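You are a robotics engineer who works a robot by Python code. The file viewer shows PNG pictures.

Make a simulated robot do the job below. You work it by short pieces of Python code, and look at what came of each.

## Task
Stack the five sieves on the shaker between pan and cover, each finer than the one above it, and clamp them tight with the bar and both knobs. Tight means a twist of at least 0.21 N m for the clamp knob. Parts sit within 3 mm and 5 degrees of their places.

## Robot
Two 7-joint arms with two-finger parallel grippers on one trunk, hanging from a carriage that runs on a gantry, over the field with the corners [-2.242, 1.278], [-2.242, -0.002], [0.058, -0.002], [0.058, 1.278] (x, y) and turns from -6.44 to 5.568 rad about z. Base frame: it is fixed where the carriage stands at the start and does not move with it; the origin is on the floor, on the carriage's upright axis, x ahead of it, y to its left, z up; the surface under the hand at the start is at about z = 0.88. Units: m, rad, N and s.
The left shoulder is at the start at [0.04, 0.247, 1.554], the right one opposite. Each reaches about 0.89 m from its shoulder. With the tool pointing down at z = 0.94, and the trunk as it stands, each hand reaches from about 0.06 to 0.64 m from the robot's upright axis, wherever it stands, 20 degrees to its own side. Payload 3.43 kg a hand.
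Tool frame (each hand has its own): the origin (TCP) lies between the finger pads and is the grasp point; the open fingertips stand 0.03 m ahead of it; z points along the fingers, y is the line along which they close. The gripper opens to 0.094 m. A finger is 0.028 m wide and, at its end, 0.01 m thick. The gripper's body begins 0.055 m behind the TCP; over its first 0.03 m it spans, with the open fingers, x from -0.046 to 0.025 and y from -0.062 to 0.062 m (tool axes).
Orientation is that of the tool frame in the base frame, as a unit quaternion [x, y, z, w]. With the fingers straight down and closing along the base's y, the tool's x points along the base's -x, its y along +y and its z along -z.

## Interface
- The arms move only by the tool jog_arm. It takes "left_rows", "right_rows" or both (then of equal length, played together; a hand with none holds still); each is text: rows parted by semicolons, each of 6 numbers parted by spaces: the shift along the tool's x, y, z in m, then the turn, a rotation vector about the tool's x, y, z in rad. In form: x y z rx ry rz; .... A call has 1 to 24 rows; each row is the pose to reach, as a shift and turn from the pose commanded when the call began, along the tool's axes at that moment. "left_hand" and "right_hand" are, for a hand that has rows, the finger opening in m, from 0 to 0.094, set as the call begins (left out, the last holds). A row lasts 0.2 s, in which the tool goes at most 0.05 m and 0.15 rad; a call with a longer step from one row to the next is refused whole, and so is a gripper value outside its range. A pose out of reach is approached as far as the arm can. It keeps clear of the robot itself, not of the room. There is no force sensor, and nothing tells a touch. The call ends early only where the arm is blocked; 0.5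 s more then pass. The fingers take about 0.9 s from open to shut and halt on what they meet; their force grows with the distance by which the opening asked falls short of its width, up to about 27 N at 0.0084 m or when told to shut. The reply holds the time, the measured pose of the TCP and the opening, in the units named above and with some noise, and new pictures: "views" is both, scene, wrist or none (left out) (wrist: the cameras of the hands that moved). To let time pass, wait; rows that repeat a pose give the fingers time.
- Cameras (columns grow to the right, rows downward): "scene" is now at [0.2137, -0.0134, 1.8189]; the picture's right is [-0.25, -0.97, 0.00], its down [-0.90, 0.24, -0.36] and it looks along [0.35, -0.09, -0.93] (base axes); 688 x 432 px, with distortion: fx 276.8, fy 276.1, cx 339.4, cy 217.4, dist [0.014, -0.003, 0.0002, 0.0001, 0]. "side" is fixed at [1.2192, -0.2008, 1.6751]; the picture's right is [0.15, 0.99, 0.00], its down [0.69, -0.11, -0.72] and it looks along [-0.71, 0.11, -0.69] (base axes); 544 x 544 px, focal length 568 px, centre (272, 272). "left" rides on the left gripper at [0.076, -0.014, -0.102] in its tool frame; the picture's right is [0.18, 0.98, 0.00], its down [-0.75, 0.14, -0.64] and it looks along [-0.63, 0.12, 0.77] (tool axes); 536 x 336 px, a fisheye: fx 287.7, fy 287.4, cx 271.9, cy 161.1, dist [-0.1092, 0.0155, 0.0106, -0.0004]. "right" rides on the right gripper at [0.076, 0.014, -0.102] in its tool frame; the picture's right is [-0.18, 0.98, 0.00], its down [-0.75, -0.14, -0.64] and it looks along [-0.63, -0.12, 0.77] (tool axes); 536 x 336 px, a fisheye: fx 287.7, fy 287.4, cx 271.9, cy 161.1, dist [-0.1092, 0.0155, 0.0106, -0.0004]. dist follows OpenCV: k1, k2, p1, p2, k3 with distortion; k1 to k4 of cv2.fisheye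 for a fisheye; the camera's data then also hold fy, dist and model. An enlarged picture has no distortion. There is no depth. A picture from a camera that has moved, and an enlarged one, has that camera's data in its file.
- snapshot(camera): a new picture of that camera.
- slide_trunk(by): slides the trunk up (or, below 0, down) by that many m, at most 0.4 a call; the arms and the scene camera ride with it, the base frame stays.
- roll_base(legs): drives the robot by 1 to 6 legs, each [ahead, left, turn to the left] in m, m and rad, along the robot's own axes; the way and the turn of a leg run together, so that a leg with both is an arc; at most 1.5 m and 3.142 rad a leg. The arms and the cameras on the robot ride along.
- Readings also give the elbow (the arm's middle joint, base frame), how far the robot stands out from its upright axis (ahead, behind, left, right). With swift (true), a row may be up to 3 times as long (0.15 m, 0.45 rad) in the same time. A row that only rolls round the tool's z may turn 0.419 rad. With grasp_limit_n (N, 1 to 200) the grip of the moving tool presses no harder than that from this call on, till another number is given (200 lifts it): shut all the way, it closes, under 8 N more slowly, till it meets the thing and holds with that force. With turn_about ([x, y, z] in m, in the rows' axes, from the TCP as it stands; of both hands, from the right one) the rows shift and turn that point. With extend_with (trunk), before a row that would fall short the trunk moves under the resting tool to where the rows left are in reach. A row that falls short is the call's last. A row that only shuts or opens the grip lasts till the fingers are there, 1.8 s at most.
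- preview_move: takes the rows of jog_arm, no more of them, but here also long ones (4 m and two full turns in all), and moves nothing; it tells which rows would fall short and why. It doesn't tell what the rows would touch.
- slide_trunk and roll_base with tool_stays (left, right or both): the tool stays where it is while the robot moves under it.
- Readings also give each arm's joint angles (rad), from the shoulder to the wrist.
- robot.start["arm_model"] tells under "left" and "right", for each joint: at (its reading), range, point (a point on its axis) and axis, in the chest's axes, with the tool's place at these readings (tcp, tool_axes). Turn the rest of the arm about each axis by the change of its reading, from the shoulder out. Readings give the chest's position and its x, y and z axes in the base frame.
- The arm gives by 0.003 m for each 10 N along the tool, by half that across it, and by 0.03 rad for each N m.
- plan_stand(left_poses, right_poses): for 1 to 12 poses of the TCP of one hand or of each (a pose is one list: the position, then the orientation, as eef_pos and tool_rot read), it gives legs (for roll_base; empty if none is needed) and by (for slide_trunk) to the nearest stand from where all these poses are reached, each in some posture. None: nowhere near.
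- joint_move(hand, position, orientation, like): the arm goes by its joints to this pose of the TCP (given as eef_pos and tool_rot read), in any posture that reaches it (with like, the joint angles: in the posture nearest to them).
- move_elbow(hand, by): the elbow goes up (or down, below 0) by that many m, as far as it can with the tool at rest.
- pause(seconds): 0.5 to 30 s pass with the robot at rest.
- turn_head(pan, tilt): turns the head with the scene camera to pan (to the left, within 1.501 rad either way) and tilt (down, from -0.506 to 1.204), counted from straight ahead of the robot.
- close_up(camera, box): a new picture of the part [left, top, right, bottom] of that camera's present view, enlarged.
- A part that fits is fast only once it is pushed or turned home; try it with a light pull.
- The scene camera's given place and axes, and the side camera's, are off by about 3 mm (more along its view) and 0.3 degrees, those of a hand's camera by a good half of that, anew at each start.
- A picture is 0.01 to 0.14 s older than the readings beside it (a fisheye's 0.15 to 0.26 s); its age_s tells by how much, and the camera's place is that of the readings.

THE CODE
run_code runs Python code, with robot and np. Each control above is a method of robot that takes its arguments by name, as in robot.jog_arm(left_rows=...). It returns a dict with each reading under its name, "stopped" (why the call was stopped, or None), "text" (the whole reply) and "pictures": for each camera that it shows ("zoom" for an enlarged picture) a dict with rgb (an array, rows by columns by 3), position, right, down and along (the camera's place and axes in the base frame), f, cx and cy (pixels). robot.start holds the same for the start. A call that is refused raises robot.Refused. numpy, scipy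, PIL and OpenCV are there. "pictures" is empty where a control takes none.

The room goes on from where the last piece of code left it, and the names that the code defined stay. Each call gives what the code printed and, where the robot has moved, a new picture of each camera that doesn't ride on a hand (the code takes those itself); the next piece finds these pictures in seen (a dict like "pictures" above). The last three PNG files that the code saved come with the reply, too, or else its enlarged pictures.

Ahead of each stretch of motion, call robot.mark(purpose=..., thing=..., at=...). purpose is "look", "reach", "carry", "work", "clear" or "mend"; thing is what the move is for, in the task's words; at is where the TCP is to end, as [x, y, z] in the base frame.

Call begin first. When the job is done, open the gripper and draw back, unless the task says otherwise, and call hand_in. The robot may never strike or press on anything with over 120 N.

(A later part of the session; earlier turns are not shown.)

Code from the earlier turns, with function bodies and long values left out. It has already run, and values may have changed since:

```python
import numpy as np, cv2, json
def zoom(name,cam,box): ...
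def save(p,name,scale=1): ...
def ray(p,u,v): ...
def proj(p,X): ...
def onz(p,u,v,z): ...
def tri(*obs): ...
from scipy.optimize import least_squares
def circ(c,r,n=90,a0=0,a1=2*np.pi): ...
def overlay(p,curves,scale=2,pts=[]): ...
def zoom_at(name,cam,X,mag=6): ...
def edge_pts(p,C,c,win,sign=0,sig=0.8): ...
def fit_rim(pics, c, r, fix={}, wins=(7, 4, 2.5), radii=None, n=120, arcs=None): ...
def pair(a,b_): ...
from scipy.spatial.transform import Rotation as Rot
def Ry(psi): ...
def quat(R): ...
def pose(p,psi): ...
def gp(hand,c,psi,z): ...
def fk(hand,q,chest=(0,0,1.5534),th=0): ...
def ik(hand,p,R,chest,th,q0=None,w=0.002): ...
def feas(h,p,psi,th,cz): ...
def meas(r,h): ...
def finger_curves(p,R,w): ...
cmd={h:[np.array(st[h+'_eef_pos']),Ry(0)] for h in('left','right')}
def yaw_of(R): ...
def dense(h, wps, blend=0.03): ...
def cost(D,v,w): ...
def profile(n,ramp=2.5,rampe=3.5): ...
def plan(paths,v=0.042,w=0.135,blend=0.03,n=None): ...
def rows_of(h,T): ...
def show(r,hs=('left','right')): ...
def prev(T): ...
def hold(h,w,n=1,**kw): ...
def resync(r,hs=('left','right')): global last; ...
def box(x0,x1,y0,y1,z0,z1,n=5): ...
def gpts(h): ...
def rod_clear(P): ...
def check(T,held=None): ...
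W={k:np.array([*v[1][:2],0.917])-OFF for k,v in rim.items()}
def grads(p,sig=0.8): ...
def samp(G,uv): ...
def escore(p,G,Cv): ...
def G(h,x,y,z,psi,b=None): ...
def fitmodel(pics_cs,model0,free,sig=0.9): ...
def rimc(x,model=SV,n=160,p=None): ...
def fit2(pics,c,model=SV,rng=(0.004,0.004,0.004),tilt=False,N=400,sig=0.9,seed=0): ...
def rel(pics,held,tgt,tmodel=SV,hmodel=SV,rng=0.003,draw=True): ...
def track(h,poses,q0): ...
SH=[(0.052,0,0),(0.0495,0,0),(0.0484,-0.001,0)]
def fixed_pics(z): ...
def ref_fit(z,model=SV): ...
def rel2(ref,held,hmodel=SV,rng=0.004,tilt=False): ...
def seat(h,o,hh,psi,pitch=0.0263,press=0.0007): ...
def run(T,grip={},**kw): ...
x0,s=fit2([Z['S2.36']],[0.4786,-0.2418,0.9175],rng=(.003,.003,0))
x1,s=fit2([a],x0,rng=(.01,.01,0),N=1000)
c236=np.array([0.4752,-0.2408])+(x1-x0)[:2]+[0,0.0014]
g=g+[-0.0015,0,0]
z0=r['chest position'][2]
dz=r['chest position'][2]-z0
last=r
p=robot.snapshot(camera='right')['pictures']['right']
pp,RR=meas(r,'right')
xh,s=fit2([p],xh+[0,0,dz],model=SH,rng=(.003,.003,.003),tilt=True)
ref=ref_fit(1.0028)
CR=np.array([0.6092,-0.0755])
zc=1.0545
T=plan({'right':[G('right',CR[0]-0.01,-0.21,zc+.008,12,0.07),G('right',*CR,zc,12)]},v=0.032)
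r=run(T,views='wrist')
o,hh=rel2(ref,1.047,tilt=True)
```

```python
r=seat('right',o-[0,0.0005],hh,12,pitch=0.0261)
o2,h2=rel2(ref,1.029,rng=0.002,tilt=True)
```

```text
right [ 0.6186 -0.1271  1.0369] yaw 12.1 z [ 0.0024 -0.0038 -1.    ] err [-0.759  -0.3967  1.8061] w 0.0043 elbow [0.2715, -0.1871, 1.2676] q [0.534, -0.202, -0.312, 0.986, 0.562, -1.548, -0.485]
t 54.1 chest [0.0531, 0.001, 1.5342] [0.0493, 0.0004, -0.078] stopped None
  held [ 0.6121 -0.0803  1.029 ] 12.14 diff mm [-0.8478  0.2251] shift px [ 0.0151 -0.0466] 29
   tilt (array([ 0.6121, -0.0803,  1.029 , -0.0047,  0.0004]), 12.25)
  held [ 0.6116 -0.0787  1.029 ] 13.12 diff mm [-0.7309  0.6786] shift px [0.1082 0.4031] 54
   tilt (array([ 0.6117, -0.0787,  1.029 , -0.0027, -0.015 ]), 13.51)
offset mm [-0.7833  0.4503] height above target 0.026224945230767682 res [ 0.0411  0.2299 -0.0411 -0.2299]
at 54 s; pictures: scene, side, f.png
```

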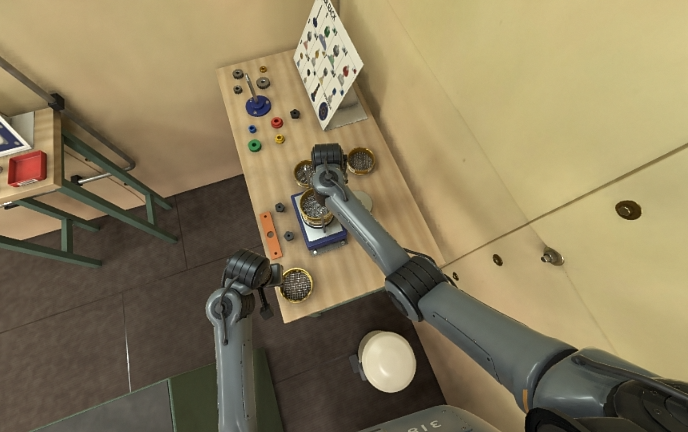

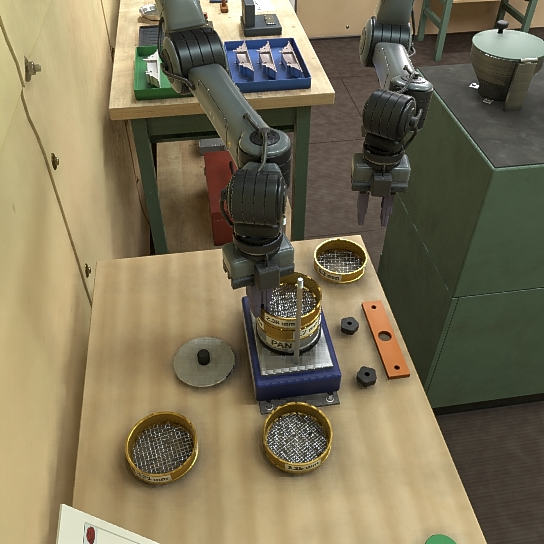

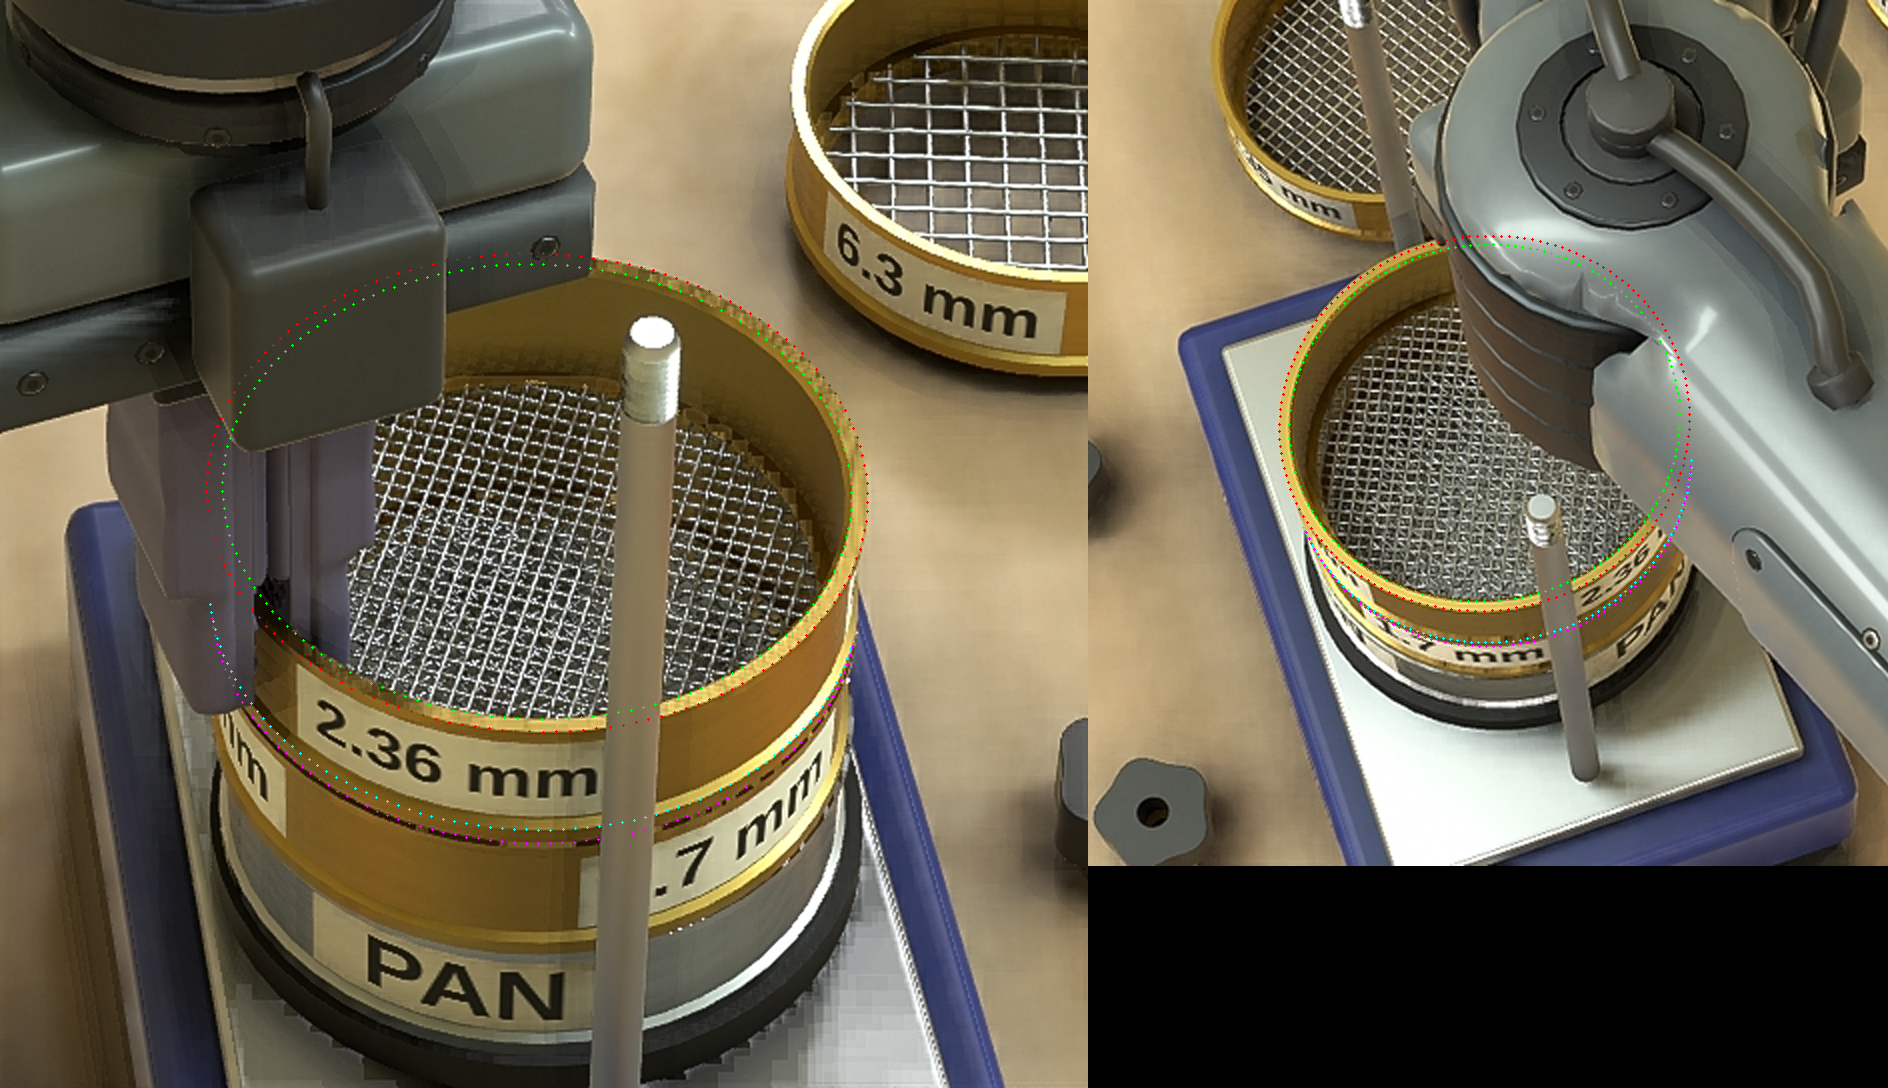

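```python
hR=np.array([0.635,-0.215,1.065])
robot.mark(purpose='clear',thing='2.36 mm sieve',at=[float(v) for v in hR])
hold('right',0.024,quiet=True)
up=cmd['right'][0]+[0,0,0.042]
T=plan({'right':[(up,12,0.016),(hR,8)]});check(T)
r=run(T,{'right':0.032})
g=gp('right',W['3.35'],0,0.9245)
robot.mark(purpose='reach',thing='3.35 mm sieve',at=[float(v) for v in g])
r=robot.roll_base(legs=[[0,0,0.76]],tool_stays='both');show(r);resync(r);print(r['text'][-200:])
T=plan({'right':[(np.array([0.75,-0.19,1.02]),0,0.05),(g+[0,0,0.06],0,0.025),(g+[0,0,0.03],0)]});check(T);prev(T)
ch=r['chest position'];th=np.arctan2(r['chest axes'][0][1],r['chest axes'][0][0]);print(th,r['chest axes'])
ps=[(t[:3],t[3],ch,abs(th)) for t in T['right']]+[(g,0,ch,abs(th))]
for q_,e,P in track('right',ps,r['right_joint angles']): print(q_,round(e,4),P[3],P[4])
```

```text
right gripper-rod 0.026
right [ 0.6339 -0.2173  1.0689] yaw 7.8 z [-0.0021  0.0019 -1.    ] err [-1.1 -2.3  3.9] w 0.0323 elbow [0.283, -0.2263, 1.2646] q [0.564, -0.091, -0.211, 1.065, 0.541, -1.648, -0.534]
t 56.5 chest [0.0531, 0.001, 1.5342] [0.0493, 0.0004, -0.078] stopped None
left [0.4243 0.1126 1.0325] yaw -11.8 z [ 0.0004  0.004  -1.    ] err [-0.6015  0.813   0.4   ] w 0.0315 elbow [0.0869, 0.2129, 1.1961] q [-0.01, -0.098, -0.326, 1.702, -0.59, -1.752, 0.546]
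right [ 0.6339 -0.2162  1.0684] yaw 8.4 z [ 0.0036  0.0063 -1.    ] err [-1.1 -1.2  3.4] w 0.0323 elbow [0.2845, -0.2368, 1.2301] q [0.365, 0.084, -0.061, 1.368, 0.597, -1.756, -0.552]
t 58.9 chest [0.053, 0.0011, 1.5342] [0.0545, 0.0001, 0.159] stopped None
, 0.094, 0.309, 0.358]
chest position: [0.053, 0.0011, 1.5342]
chest axes: [[0.9878, 0.156, -0.0001], [-0.156, 0.9878, 0.0001], [0.0001, -0.0001, 1.0]]
head pan, tilt: [-0.257, 1.204]
cut short: leg 1
right gripper-rod 0.029
{'right': 9} right hand would fall short: row 5, 6, 7, 8, 9 (row 5: the arm is stretched; short by 0.006 m and 0.0 rad; the last pose is in reach with the trunk moved by -0.15 m; with extend_with the robot looks for a place from which the rows are in reach)
0.15663306817361272 [[0.9878, 0.156, -0.0001], [-0.156, 0.9878, 0.0001], [0.0001, -0.0001, 1.0]]
[ 0.3889  0.0794 -0.0579  1.3273  0.5945 -1.7414 -0.5453] 0.0 [ 0.2898 -0.2361  1.2334] [ 0.5697 -0.1841  1.2425]
[ 0.4547  0.0519 -0.032   1.2096  0.5821 -1.6811 -0.5299] 0.0 [ 0.308  -0.2246  1.2439] [ 0.589  -0.1788  1.2389]
[ 0.5792  0.0123  0.0265  0.9846  0.5397 -1.5625 -0.484 ] 0.0 [ 0.3406 -0.2077  1.2678] [ 0.6211 -0.1716  1.2346]
[ 0.7379 -0.0072  0.0972  0.6895  0.4523 -1.4084 -0.3904] 0.0 [ 0.3788 -0.1972  1.3045] [ 0.6528 -0.1675  1.2325]
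[ 0.9883  0.0545  0.043   0.1831  0.0149 -1.1655  0.0681] 0.0042 [ 0.4299 -0.2086  1.3742] [ 0.6777 -0.186   1.2356]
[ 0.9785  0.0303  0.0207  0.1784  0.0004 -1.1094  0.1196] 0.0301 [ 0.4273 -0.2     1.3711] [ 0.6721 -0.1705  1.2287]
[ 0.9595  0.0159  0.0114  0.1784  0.0003 -1.0644  0.1369] 0.0474 [ 0.4235 -0.1954  1.3654] [ 0.665  -0.162   1.2183]
[ 0.9406  0.015   0.0112  0.1784  0.0003 -1.0355  0.1377] 0.0547 [ 0.4202 -0.1956  1.3598] [ 0.659  -0.1624  1.2081]
[ 0.9343  0.015   0.0113  0.1784  0.0002 -1.026   0.1377] 0.0571 [ 0.4191 -0.1958  1.358 ] [ 0.6569 -0.1627  1.2048]
[ 0.8981  0.0146  0.0119  0.1785  0.0002 -0.9717  0.1377] 0.0714 [ 0.4126 -0.1967  1.3475] [ 0.6448 -0.1644  1.1858]
at 59 s; pictures: scene, side
```

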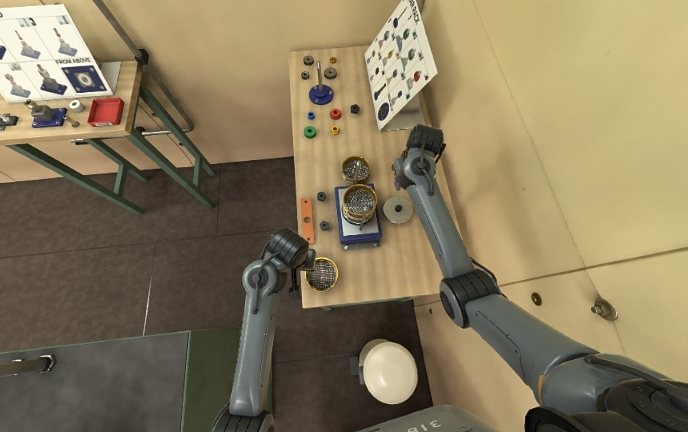

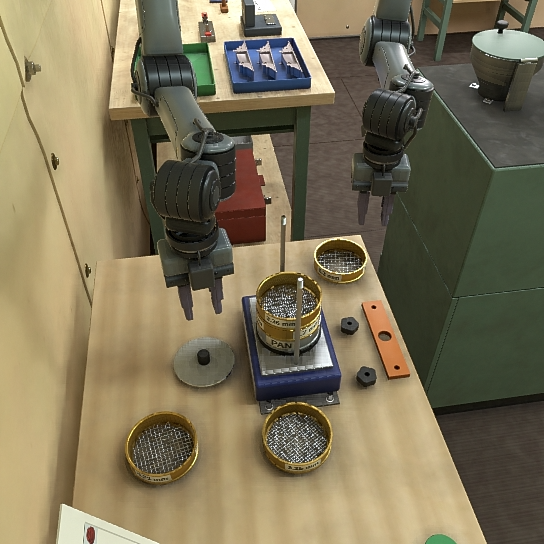

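```python
sc=seen['scene'];sd=seen['side']
print('cabinet corner',tri((sc,188,331),(sd,495,167)))
print(onz(sc,188,331,0.9),onz(sc,270,328,0.0))
for th_ in(0.55,0.62,0.68):
  ps=[(cmd['right'][0],8,ch,t) for t in np.linspace(0.157,th_,4)]+[(t[:3],t[3],ch,th_) for t in T['right'][::2]]+[(g,0,ch,th_)]
  for q_,e,P in track('right',ps,r['right_joint angles'])[3::3]: print(th_,q_,round(e,4),P[3],P[4])
```

```text
cabinet corner (array([0.2889, 0.4193, 1.003 ]), [0.0011013078475961625, 0.0011013078475960647])
[0.2921 0.4724 0.9   ] [0.2834 0.4384 0.    ]
0.55 [ 0.0288  0.2089  0.3551  1.6887  0.7127 -1.8565 -0.6494] 0.0 [ 0.2911 -0.2365  1.206 ] [ 0.5684 -0.1795  1.2364]
0.55 [ 0.4705  0.1968  0.4359  1.0159  0.5998 -1.5115 -0.5292] 0.0 [ 0.4061 -0.164   1.2532] [ 0.6863 -0.1413  1.2082]
0.55 [ 0.7853  0.3467  0.3352  0.1803  0.0104 -1.0149  0.0637] 0.0056 [ 0.4887 -0.1669  1.3322] [ 0.7135 -0.1495  1.1582]
0.62 [-0.0267  0.2033  0.4479  1.7284  0.7303 -1.865  -0.6797] 0.0 [ 0.2918 -0.2312  1.2045] [ 0.5697 -0.1777  1.2358]
0.62 [ 0.4085  0.2205  0.511   1.0839  0.6315 -1.5383 -0.5693] 0.0 [ 0.4064 -0.1584  1.2447] [ 0.6879 -0.1386  1.2061]
0.62 [ 0.7062  0.3286  0.5617  0.3253  0.2879 -1.0642 -0.2621] 0.0001 [ 0.4842 -0.1472  1.3115] [ 0.7196 -0.1271  1.1525]
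0.68 [-0.0704  0.1926  0.5305  1.758   0.7444 -1.8708 -0.7087] 0.0 [ 0.2923 -0.2253  1.2036] [ 0.571  -0.1759  1.2353]
0.68 [ 0.358   0.2374  0.5805  1.1339  0.6561 -1.5577 -0.6036] 0.0 [ 0.4071 -0.153   1.2387] [ 0.6893 -0.1363  1.2046]
0.68 [ 0.6183  0.3129  0.6735  0.4844  0.39   -1.1206 -0.3911] 0.0 [ 0.4742 -0.1329  1.2906] [ 0.7206 -0.118   1.1486]
at 59 s; pictures: none, as the robot has not moved
```

```python
r=robot.roll_base(legs=[[0,0,0.53]],tool_stays='right');show(r);resync(r);print(r['text'][-120:])
ch=r['chest position'];th=np.arctan2(r['chest axes'][0][1],r['chest axes'][0][0]);print(th)
def ik5(h,p_,psi,ch,th,j5,q0):
    def f(q):
        P,Q,_=fk(h,q,ch,th);return np.r_[P-p_,0.3*Rot.from_matrix(Q@Ry(psi).T).as_rotvec(),0.1*(q[4]-j5)]
    s=least_squares(f,q0);return s.x,s.cost
via=np.array([0.77,-0.18,1.01]);q0=np.array(r['right_joint angles'])
for j5 in(0,-0.3):
    q1,c_=ik5('right',via,0,ch,th,j5,q0);print(j5,q1,c_)
    for t in np.linspace(0,1,5):
        P,Q,pts=fk('right',q0+(q1-q0)*t,ch,th);print('   ',P,Q[:,2],'%.3f'%rod_clear(gpts('right')@Q.T+P),pts[3])
    for q_,e,P in track('right',[(g+[0,0,0.06],0,ch,th),(g,0,ch,th)],q1): print('  ->',q_,round(e,4),P[3],P[4])
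```

```text
left [0.4214 0.1235 1.0324] yaw -10.0 z [ 0.0023  0.0038 -1.    ] err [-2.9 10.9 -0.1] w 0.0315 elbow [0.0812, 0.2139, 1.197] q [-0.01, -0.098, -0.325, 1.702, -0.59, -1.751, 0.546]
right [ 0.6332 -0.2164  1.0674] yaw 8.6 z [ 0.0057  0.0044 -1.    ] err [-0.7 -0.2 -1. ] w 0.0323 elbow [0.2851, -0.2428, 1.2271] q [0.337, 0.103, -0.033, 1.403, 0.602, -1.768, -0.559]
t 59.9 chest [0.0531, 0.0009, 1.5342] [0.0554, 0.0005, 0.188] stopped None
[[0.9823, 0.1872, 0.0], [-0.1872, 0.9823, -0.0001], [0.0, 0.0001, 1.0]]
head pan, tilt: [-0.258, 1.204]
cut short: leg 1
0.18831506336429077
0 [ 0.9887  0.0869  0.0571  0.1784  0.     -1.1501  0.0844] 7.173896523907958e-05
    [ 0.6334 -0.2158  1.0681] [ 0.0036  0.0039 -1.    ] 0.086 [ 0.2832 -0.2402  1.2264]
    [ 0.6858 -0.2273  1.0453] [-0.0003 -0.074  -0.9973] 0.089 [ 0.3304 -0.2306  1.2533]
    [ 0.726  -0.2265  1.0284] [ 0.0043 -0.1004 -0.9949] 0.087 [ 0.3726 -0.2219  1.2876]
    [ 0.7517 -0.2112  1.0175] [ 0.0133 -0.0746 -0.9971] 0.084 [ 0.4088 -0.2143  1.3285]
    [ 0.7608 -0.1808  1.0149] [ 0.0193  0.0016 -0.9998] 0.065 [ 0.4379 -0.2081  1.3748]
  -> [ 0.9672  0.0431  0.03    0.1784  0.0003 -1.087   0.1356] 0.0377 [ 0.4325 -0.1932  1.3678] [ 0.6752 -0.1599  1.2227]
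  -> [ 0.8932  0.0408  0.0331  0.1784  0.0003 -0.9757  0.1356] 0.0655 [ 0.4195 -0.195   1.3463] [ 0.651  -0.1632  1.1835]
-0.3 [ 0.99    0.1278 -0.0558  0.1791 -0.2763 -1.132   0.3659] 0.00010481206803426419
    [ 0.6334 -0.2158  1.0681] [ 0.0036  0.0039 -1.    ] 0.086 [ 0.2832 -0.2402  1.2264]
    [ 0.6885 -0.223   1.0457] [ 0.0068 -0.1002 -0.9949] 0.082 [ 0.3308 -0.2331  1.2536]
    [ 0.731  -0.22    1.0289] [ 0.0232 -0.1354 -0.9905] 0.078 [ 0.3733 -0.227   1.2882]
    [ 0.7557 -0.2059  1.018 ] [ 0.034  -0.0997 -0.9944] 0.078 [ 0.4098 -0.222   1.3293]
    [ 0.759  -0.1809  1.0159] [ 0.0229  0.0019 -0.9997] 0.065 [ 0.4392 -0.2183  1.3758]
  -> [ 0.9672  0.0432  0.0294  0.1784 -0.0008 -1.087   0.1368] 0.0377 [ 0.4325 -0.1932  1.3678] [ 0.6753 -0.16    1.2227]
  -> [ 0.8932  0.0408  0.0331  0.1784  0.0003 -0.9757  0.1356] 0.0655 [ 0.4195 -0.195   1.3463] [ 0.651  -0.1632  1.1835]
at 60 s; pictures: scene, side
```

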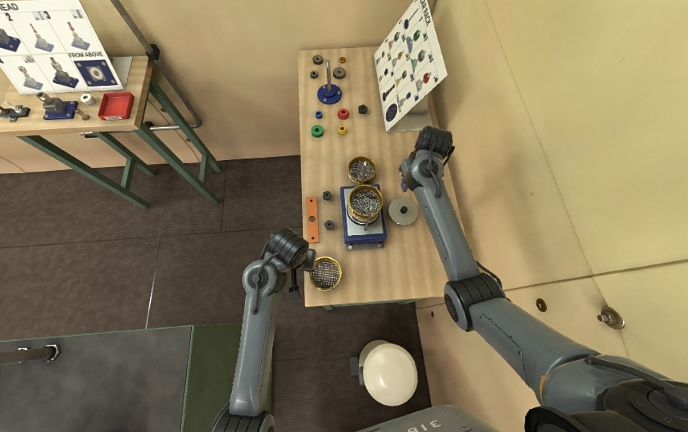

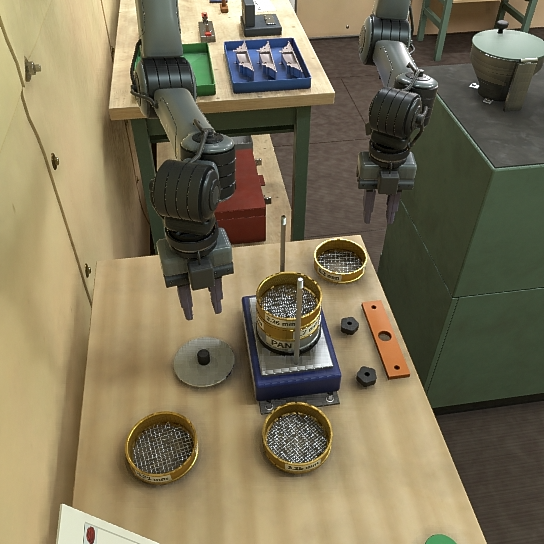

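```python
via=np.array([0.69,-0.2,1.0])
q1,c_=ik5('right',via,0,ch,th,-0.25,q0);print(q1,c_)
for t in np.linspace(0,1,5):
    P,Q,pts=fk('right',q0+(q1-q0)*t,ch,th);print('   ',P,Q[:,2],'%.3f'%rod_clear(gpts('right')@Q.T+P),pts[3])
ps=[(via,0,ch,t) for t in np.linspace(th,0.7,4)]+[(np.array([0.76,-0.175,0.99]),0,ch,0.7),(g+[0,0,0.04],0,ch,0.7),(g,0,ch,0.7)]
for q_,e,P in track('right',ps,q1): print('  ->',q_,round(e,4),P[3],P[4])
```

```text
[ 0.5244  0.0964  0.1137  0.9371 -0.25   -1.4655  0.2904] 2.0706629648009396e-22
    [ 0.6334 -0.2158  1.0681] [ 0.0036  0.0039 -1.    ] 0.086 [ 0.2832 -0.2402  1.2264]
    [ 0.6537 -0.2238  1.0512] [-0.0041 -0.0476 -0.9989] 0.086 [ 0.2973 -0.2381  1.2334]
    [ 0.6708 -0.2241  1.0338] [-0.0033 -0.0662 -0.9978] 0.085 [ 0.3111 -0.2361  1.241 ]
    [ 0.6833 -0.2162  1.0162] [ 0.0003 -0.0503 -0.9987] 0.079 [ 0.3244 -0.2342  1.2493]
    [ 0.69 -0.2   1.  ] [-0.  0. -1.] 0.068 [ 0.3373 -0.2323  1.2581]
  -> [ 0.5244  0.0964  0.1137  0.9371 -0.25   -1.4655  0.2904] 0.0 [ 0.3373 -0.2323  1.2581] [ 0.6155 -0.2222  1.1983]
  -> [ 0.3578  0.1407  0.3374  1.1591 -0.2737 -1.5411  0.2681] 0.0 [ 0.3326 -0.2188  1.2317] [ 0.6147 -0.2207  1.1924]
  -> [ 0.2239  0.1446  0.5822  1.3208 -0.2911 -1.5872  0.2226] 0.0 [ 0.3309 -0.198   1.2155] [ 0.6138 -0.2172  1.1888]
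  -> [ 0.1265  0.1227  0.8414  1.437  -0.306  -1.6143  0.1577] 0.0 [ 0.3318 -0.1706  1.2061] [ 0.6129 -0.2122  1.1867]
  -> [ 0.2921  0.2816  0.7059  1.1034 -0.2388 -1.504   0.1875] 0.0 [ 0.4033 -0.1745  1.2348] [ 0.6834 -0.1895  1.1853]
  -> [ 0.4086  0.3417  0.5889  0.8461 -0.1751 -1.3682  0.2018] 0.0 [ 0.4394 -0.1653  1.2569] [ 0.7106 -0.1602  1.1703]
  -> [ 0.4803  0.3859  0.5401  0.5986 -0.1351 -1.2001  0.1752] 0.0 [ 0.461  -0.1636  1.2736] [ 0.7139 -0.1575  1.1429]
at 60 s; pictures: none, as the robot has not moved
```

```python
r=robot.joint_move(hand='right',position=[float(v) for v in via],orientation=quat(Ry(0)),like=[float(v) for v in q1]);resync(r);show(r,('right',))
assert abs(r['right_joint angles'][4]+0.25)<0.3
r=robot.roll_base(legs=[[0,0,0.51]],tool_stays='right');show(r);resync(r);print(r['text'][-120:])
T=plan({'right':[(np.array([0.77,-0.17,0.99]),0,0.04),(g+[0,0,0.05],0,0.015),(g+[0,0,0.03],0)]},v=0.03);check(T);prev(T);prev(plan({'right':[(g,0)]}))
```

```text
right [ 0.6895 -0.2009  0.999 ] yaw -0.0 z [ 0.    -0.004 -1.   ] err [0. 0. 0.] w 0.0323 elbow [0.3373, -0.2345, 1.2574] q [0.52, 0.094, 0.112, 0.946, -0.236, -1.468, 0.279]
t 61.5 chest [0.0531, 0.0009, 1.5342] [0.0554, 0.0005, 0.188] stopped None
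left [0.3133 0.2884 1.0339] yaw 19.3 z [-0.0007  0.0039 -1.    ] err [-108.2  164.9    1.5] w 0.0315 elbow [-0.0281, 0.2013, 1.196] q [-0.01, -0.098, -0.325, 1.702, -0.59, -1.751, 0.546]
right [ 0.692  -0.1986  0.9996] yaw 0.2 z [ 0.004  0.002 -1.   ] err [2.5 2.3 0.6] w 0.0323 elbow [0.3313, -0.1702, 1.2041] q [0.127, 0.12, 0.838, 1.442, -0.286, -1.616, 0.138]
t 66.0 chest [0.0531, 0.0011, 1.5342] [0.0566, -0.0004, 0.697] stopped None
342]
chest axes: [[0.7654, 0.6435, 0.0], [-0.6435, 0.7654, 0.0001], [0.0, -0.0001, 1.0]]
head pan, tilt: [-0.257, 1.204]
right gripper-rod 0.029
{'right': 8} every row is in reach
{'right': 7} every row is in reach
at 66 s; pictures: scene, side
```

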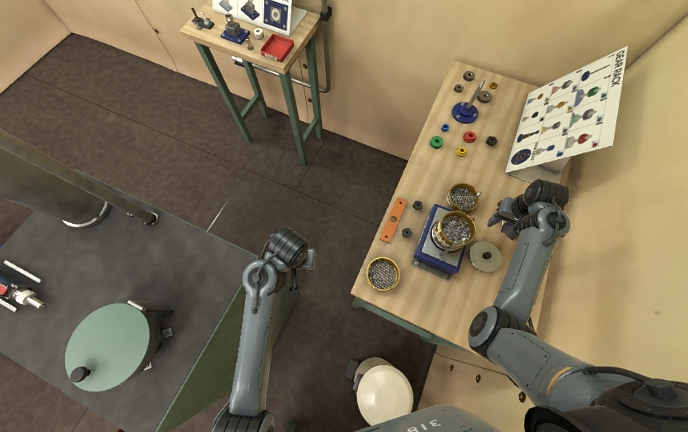

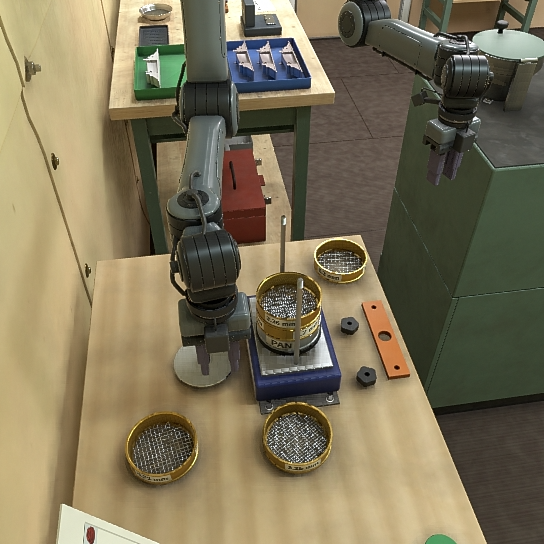

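```python
r=run(T,views='wrist')
p=r['pictures']['right'];pp,RR=meas(r,'right')
xh,s=fit2([p],W['3.35']+[-0.004,-0.001,0],model=SH,rng=(.005,.005,.005));print(xh,s,RR.T@(xh-pp))
save(overlay(p,rimc(xh,SH),2),'w')
```

```text
right [ 0.7843 -0.1466  0.957 ] yaw 0.1 z [-0.002 -0.    -1.   ] err [-1.3499 -1.7427  2.5   ] w 0.0323 elbow [0.441, -0.1677, 1.2601] q [0.415, 0.347, 0.585, 0.813, -0.168, -1.344, 0.192]
t 68.0 chest [0.0531, 0.001, 1.5342] [0.0566, -0.0004, 0.695] stopped None
[ 0.7823 -0.0956  0.9142] 14.72 [0.0018 0.051  0.0428]
at 68 s; pictures: scene, side, w.png
```

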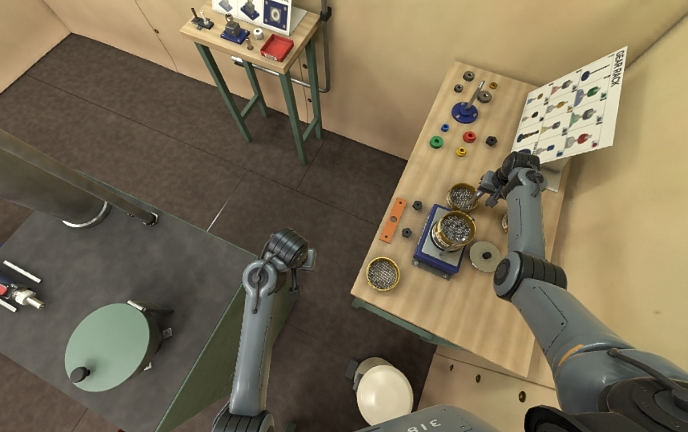

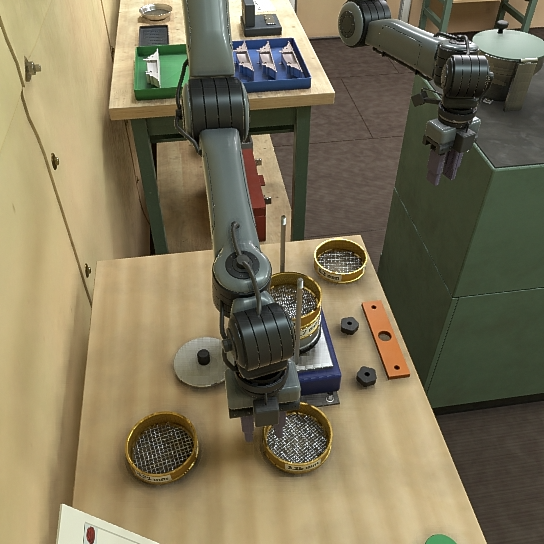

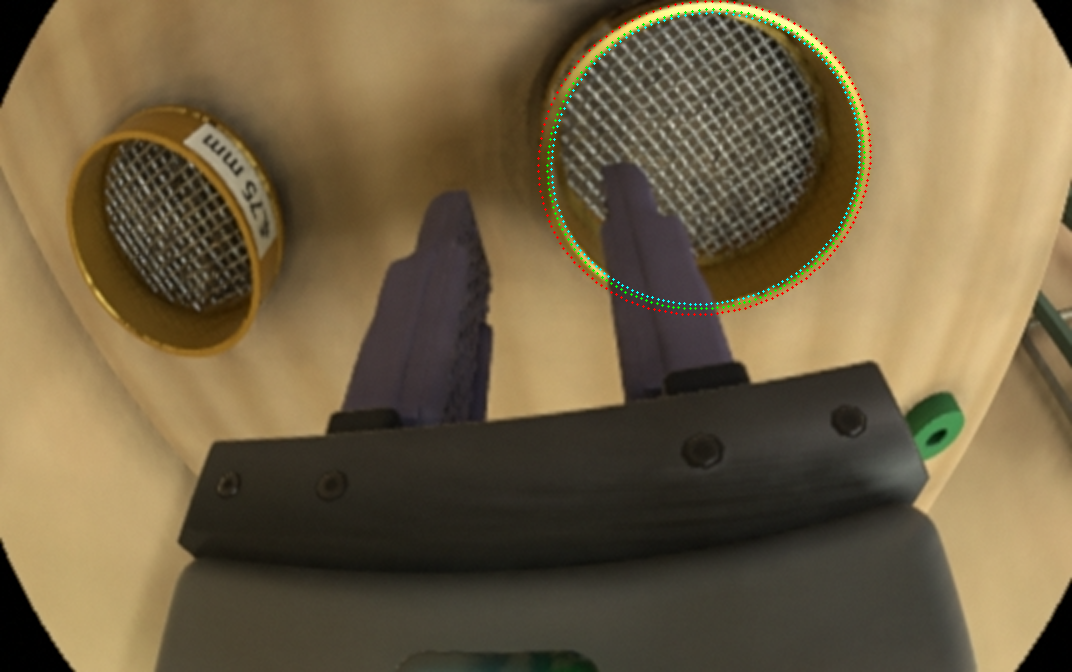

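```python
INH={'right':np.array([0.0037,0.0502,0.0105]),'left':np.array([0.0003,-0.0494,0.0112])}
def down_and_pinch(h,xh,psi):
    pp,RR=meas(last,h);d=RR@(RR.T@(xh-pp)-INH[h]);g=cmd[h][0]+d;print('to',g,d)
    assert 0.92<pp[2]+d[2]<0.928
    run(plan({h:[(g,psi)]},v=0.018),quiet=True)
    return hold(h,0.0)
def inhand(h):
    p=robot.snapshot(camera=h)['pictures'][h];pp,RR=meas(last,h)
    x,s=fit2([p],pp+RR@INH[h],model=SH,rng=(.003,.003,.003),tilt=True);print('in hand',RR.T@(x[:3]-pp),x[3:],s,'w',last[h+'_gripper_width'])
    save(overlay(p,rimc(x,SH),2),'w')
def slide(by):
    global last
    z0=last['chest position'][2];r=robot.slide_trunk(by=by);dz=r['chest position'][2]-z0
    for h in cmd: cmd[h][0]=cmd[h][0]+[0,0,dz]
    last=r;show(r);return r
down_and_pinch('right',xh,0)
robot.mark(purpose='carry',thing='3.35 mm sieve',at=[float(v) for v in gp('right',CR,-25,1.063)])
r=slide(0.055);inhand('right')
CR=np.array([0.6105,-0.0765]);zc=1.0805
T=plan({'right':[G('right',0.765,-0.165,1.04,-5,0.05),G('right',0.63,-0.2,zc+.008,-25,0.07),G('right',*CR,zc,-25)]},v=0.034)
check(T,'right');prev(T);print(T['right'].T)
ch=r['chest position']
for q_,e,P in track('right',[(t[:3],t[3],ch,0.697) for t in T['right']],r['right_joint angles'])[::3]: print('  ->',q_,round(e,4),P[3],P[4])
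```

```text
to [ 0.7874 -0.1441  0.9222] [ 0.0018  0.0008 -0.0323]
right [ 0.7853 -0.145   0.925 ] yaw 0.2 z [-0.002 -0.    -1.   ] err [-2.1404 -0.9424  2.8301] w 0.0049 elbow [0.4609, -0.1623, 1.2743] q [0.48, 0.386, 0.541, 0.6, -0.138, -1.204, 0.173]
t 70.3 chest [0.0531, 0.001, 1.5342] [0.0566, -0.0004, 0.695] stopped None
left [0.3132 0.2876 1.0878] yaw 19.3 z [-0.0007  0.0039 -1.    ] err [-0.1 -0.8  1.5] w 0.0315 elbow [-0.0257, 0.1969, 1.2503] q [-0.012, -0.098, -0.325, 1.705, -0.586, -1.754, 0.543]
right [ 0.7858 -0.1457  0.979 ] yaw 0.2 z [-0.002 -0.002 -1.   ] err [-1.6404 -1.6424  4.4301] w 0.0048 elbow [0.4589, -0.1659, 1.3288] q [0.48, 0.386, 0.536, 0.602, -0.141, -1.206, 0.18]
t 71.6 chest [0.0535, 0.0008, 1.5866] [0.0566, -0.0004, 0.695] stopped None
in hand [0.0037 0.0503 0.0109] [-0.0071 -0.0024] 13.01 w 0.0048
right gripper-rod 0.032 sieve-rod 0.012
{'right': 14} every row is in reach
[[  0.7857   0.7806   0.7719   0.7569   0.7332   0.7042   0.6743   0.6439
    0.6161   0.6011   0.5956   0.5921   0.59     0.5892]
 [ -0.1486  -0.1622  -0.1847  -0.2048  -0.2189  -0.2264  -0.2324  -0.2342
   -0.2216  -0.1939  -0.1625  -0.1401  -0.1266  -0.1221]
 [  0.9787   0.9912   1.012    1.0316   1.0473   1.058    1.0676   1.0768
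    1.0836   1.085    1.0831   1.0817   1.0808   1.0805]
 [ -0.3184  -1.2737  -2.8914  -5.2415  -8.5717 -12.4331 -16.3661 -20.2788
  -23.5804 -24.9332 -25.     -25.     -25.     -25.    ]]
  -> [ 0.4746  0.3859  0.5436  0.6115 -0.1422 -1.2084  0.1821] 0.0 [ 0.4597 -0.166   1.325 ] [ 0.7138 -0.1614  1.1965]
  -> [ 0.2765  0.2967  0.7507  1.0737 -0.2035 -1.4738  0.1949] 0.0 [ 0.4022 -0.1841  1.2872] [ 0.6795 -0.2128  1.2292]
  -> [ 0.0954  0.0943  0.8961  1.531  -0.1673 -1.6652  0.2497] 0.0 [ 0.3176 -0.1724  1.255 ] [ 0.5966 -0.2296  1.2503]
  -> [-0.0523 -0.0808  0.8187  1.8308 -0.102  -1.7366  0.4111] 0.0 [ 0.2419 -0.1564  1.2464] [ 0.5241 -0.192   1.2621]
  -> [-0.0975 -0.0829  0.6159  1.8514 -0.0718 -1.7241  0.5836] 0.0 [ 0.2299 -0.1595  1.2466] [ 0.5136 -0.1379  1.2589]
at 72 s; pictures: scene, side, w.png
```

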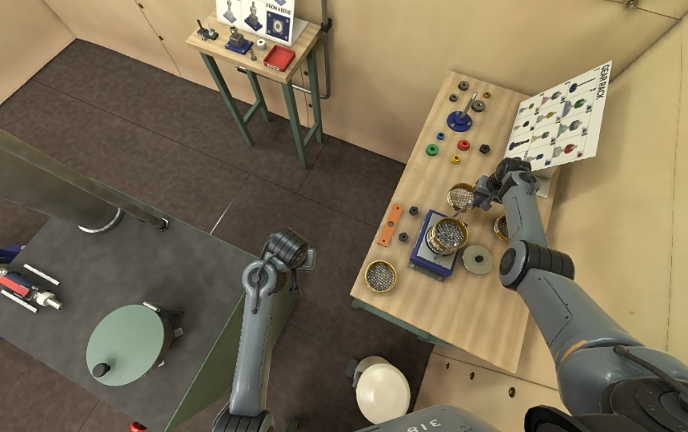

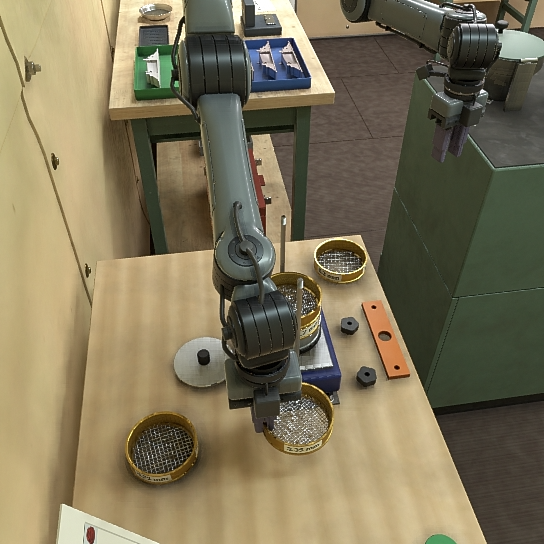

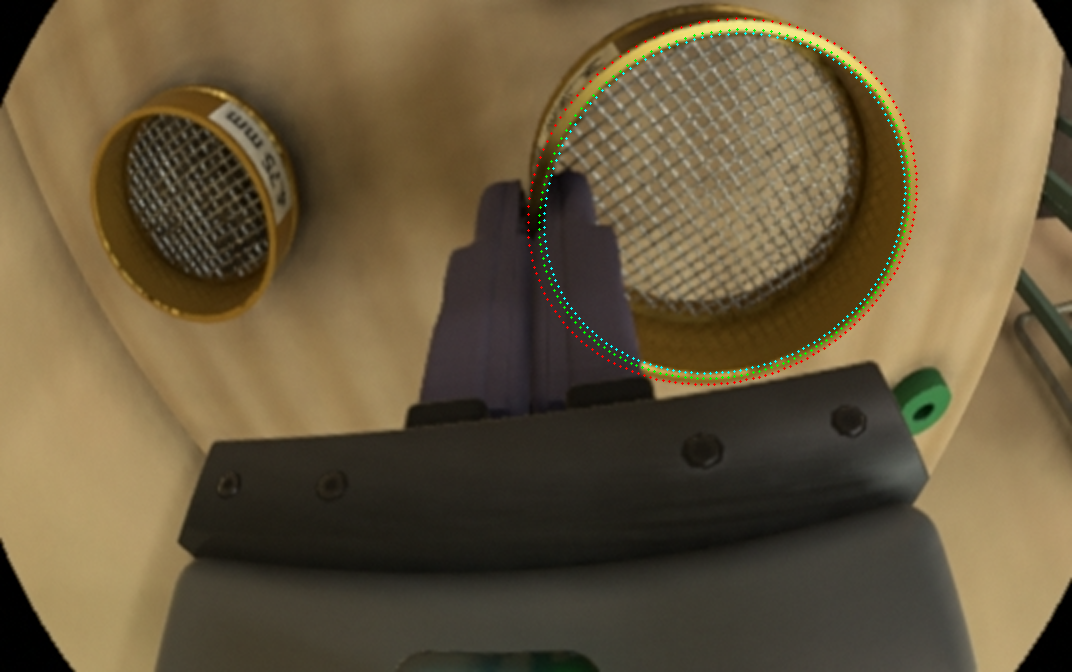

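```python
ref=ref_fit(1.0289)
save(pair(overlay(ref[0][0],rimc(ref[1][0],p=ref[0][0]),2),overlay(ref[0][1],rimc(ref[1][1],p=ref[0][1]),2)[:,300:1100]),'ref')
CR=np.array([0.611,-0.0765]);zc=1.0785
T=plan({'right':[G('right',0.765,-0.165,1.04,-5,0.05),G('right',0.63,-0.2,zc+.008,-25,0.07),G('right',*CR,zc,-25)]},v=0.034)
r=run(T,views='wrist')
o,hh=rel2(ref,1.0735,tilt=True)
```

```text
ref [(array([ 0.6125, -0.08  ,  1.0289]), 10.3), (array([ 0.6131, -0.0741,  1.0289]), 14.74)] [0.226  0.1274 1.8521]
right [ 0.589  -0.1238  1.0826] yaw -25.0 z [-0.0024 -0.0015 -1.    ] err [-0.7423 -1.7127  4.1   ] w 0.0048 elbow [0.2292, -0.1605, 1.2463] q [-0.099, -0.084, 0.607, 1.859, -0.079, -1.733, 0.599]
t 74.6 chest [0.0537, 0.0009, 1.5867] [0.0566, -0.0004, 0.695] stopped None
  held [ 0.6125 -0.0792  1.0735] 13.78 diff mm [-0.0792  0.8173] shift px [ 0.0105 -0.0056] 78
   tilt (array([ 0.6124, -0.0793,  1.0735, -0.0076,  0.0071]), 14.49)
  held [ 0.6151 -0.0733  1.0735] 11.66 diff mm [1.9588 0.7835] shift px [-0.0536  0.9325] 37
   tilt (array([ 0.6152, -0.0737,  1.0735, -0.0289, -0.0158]), 12.19)
offset mm [1.2559 0.835 ] height above target 0.045842525119993205 res [ 0.0819  0.2688 -0.0819 -0.2688]
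at 75 s; pictures: scene, side, ref.png, f.png
```

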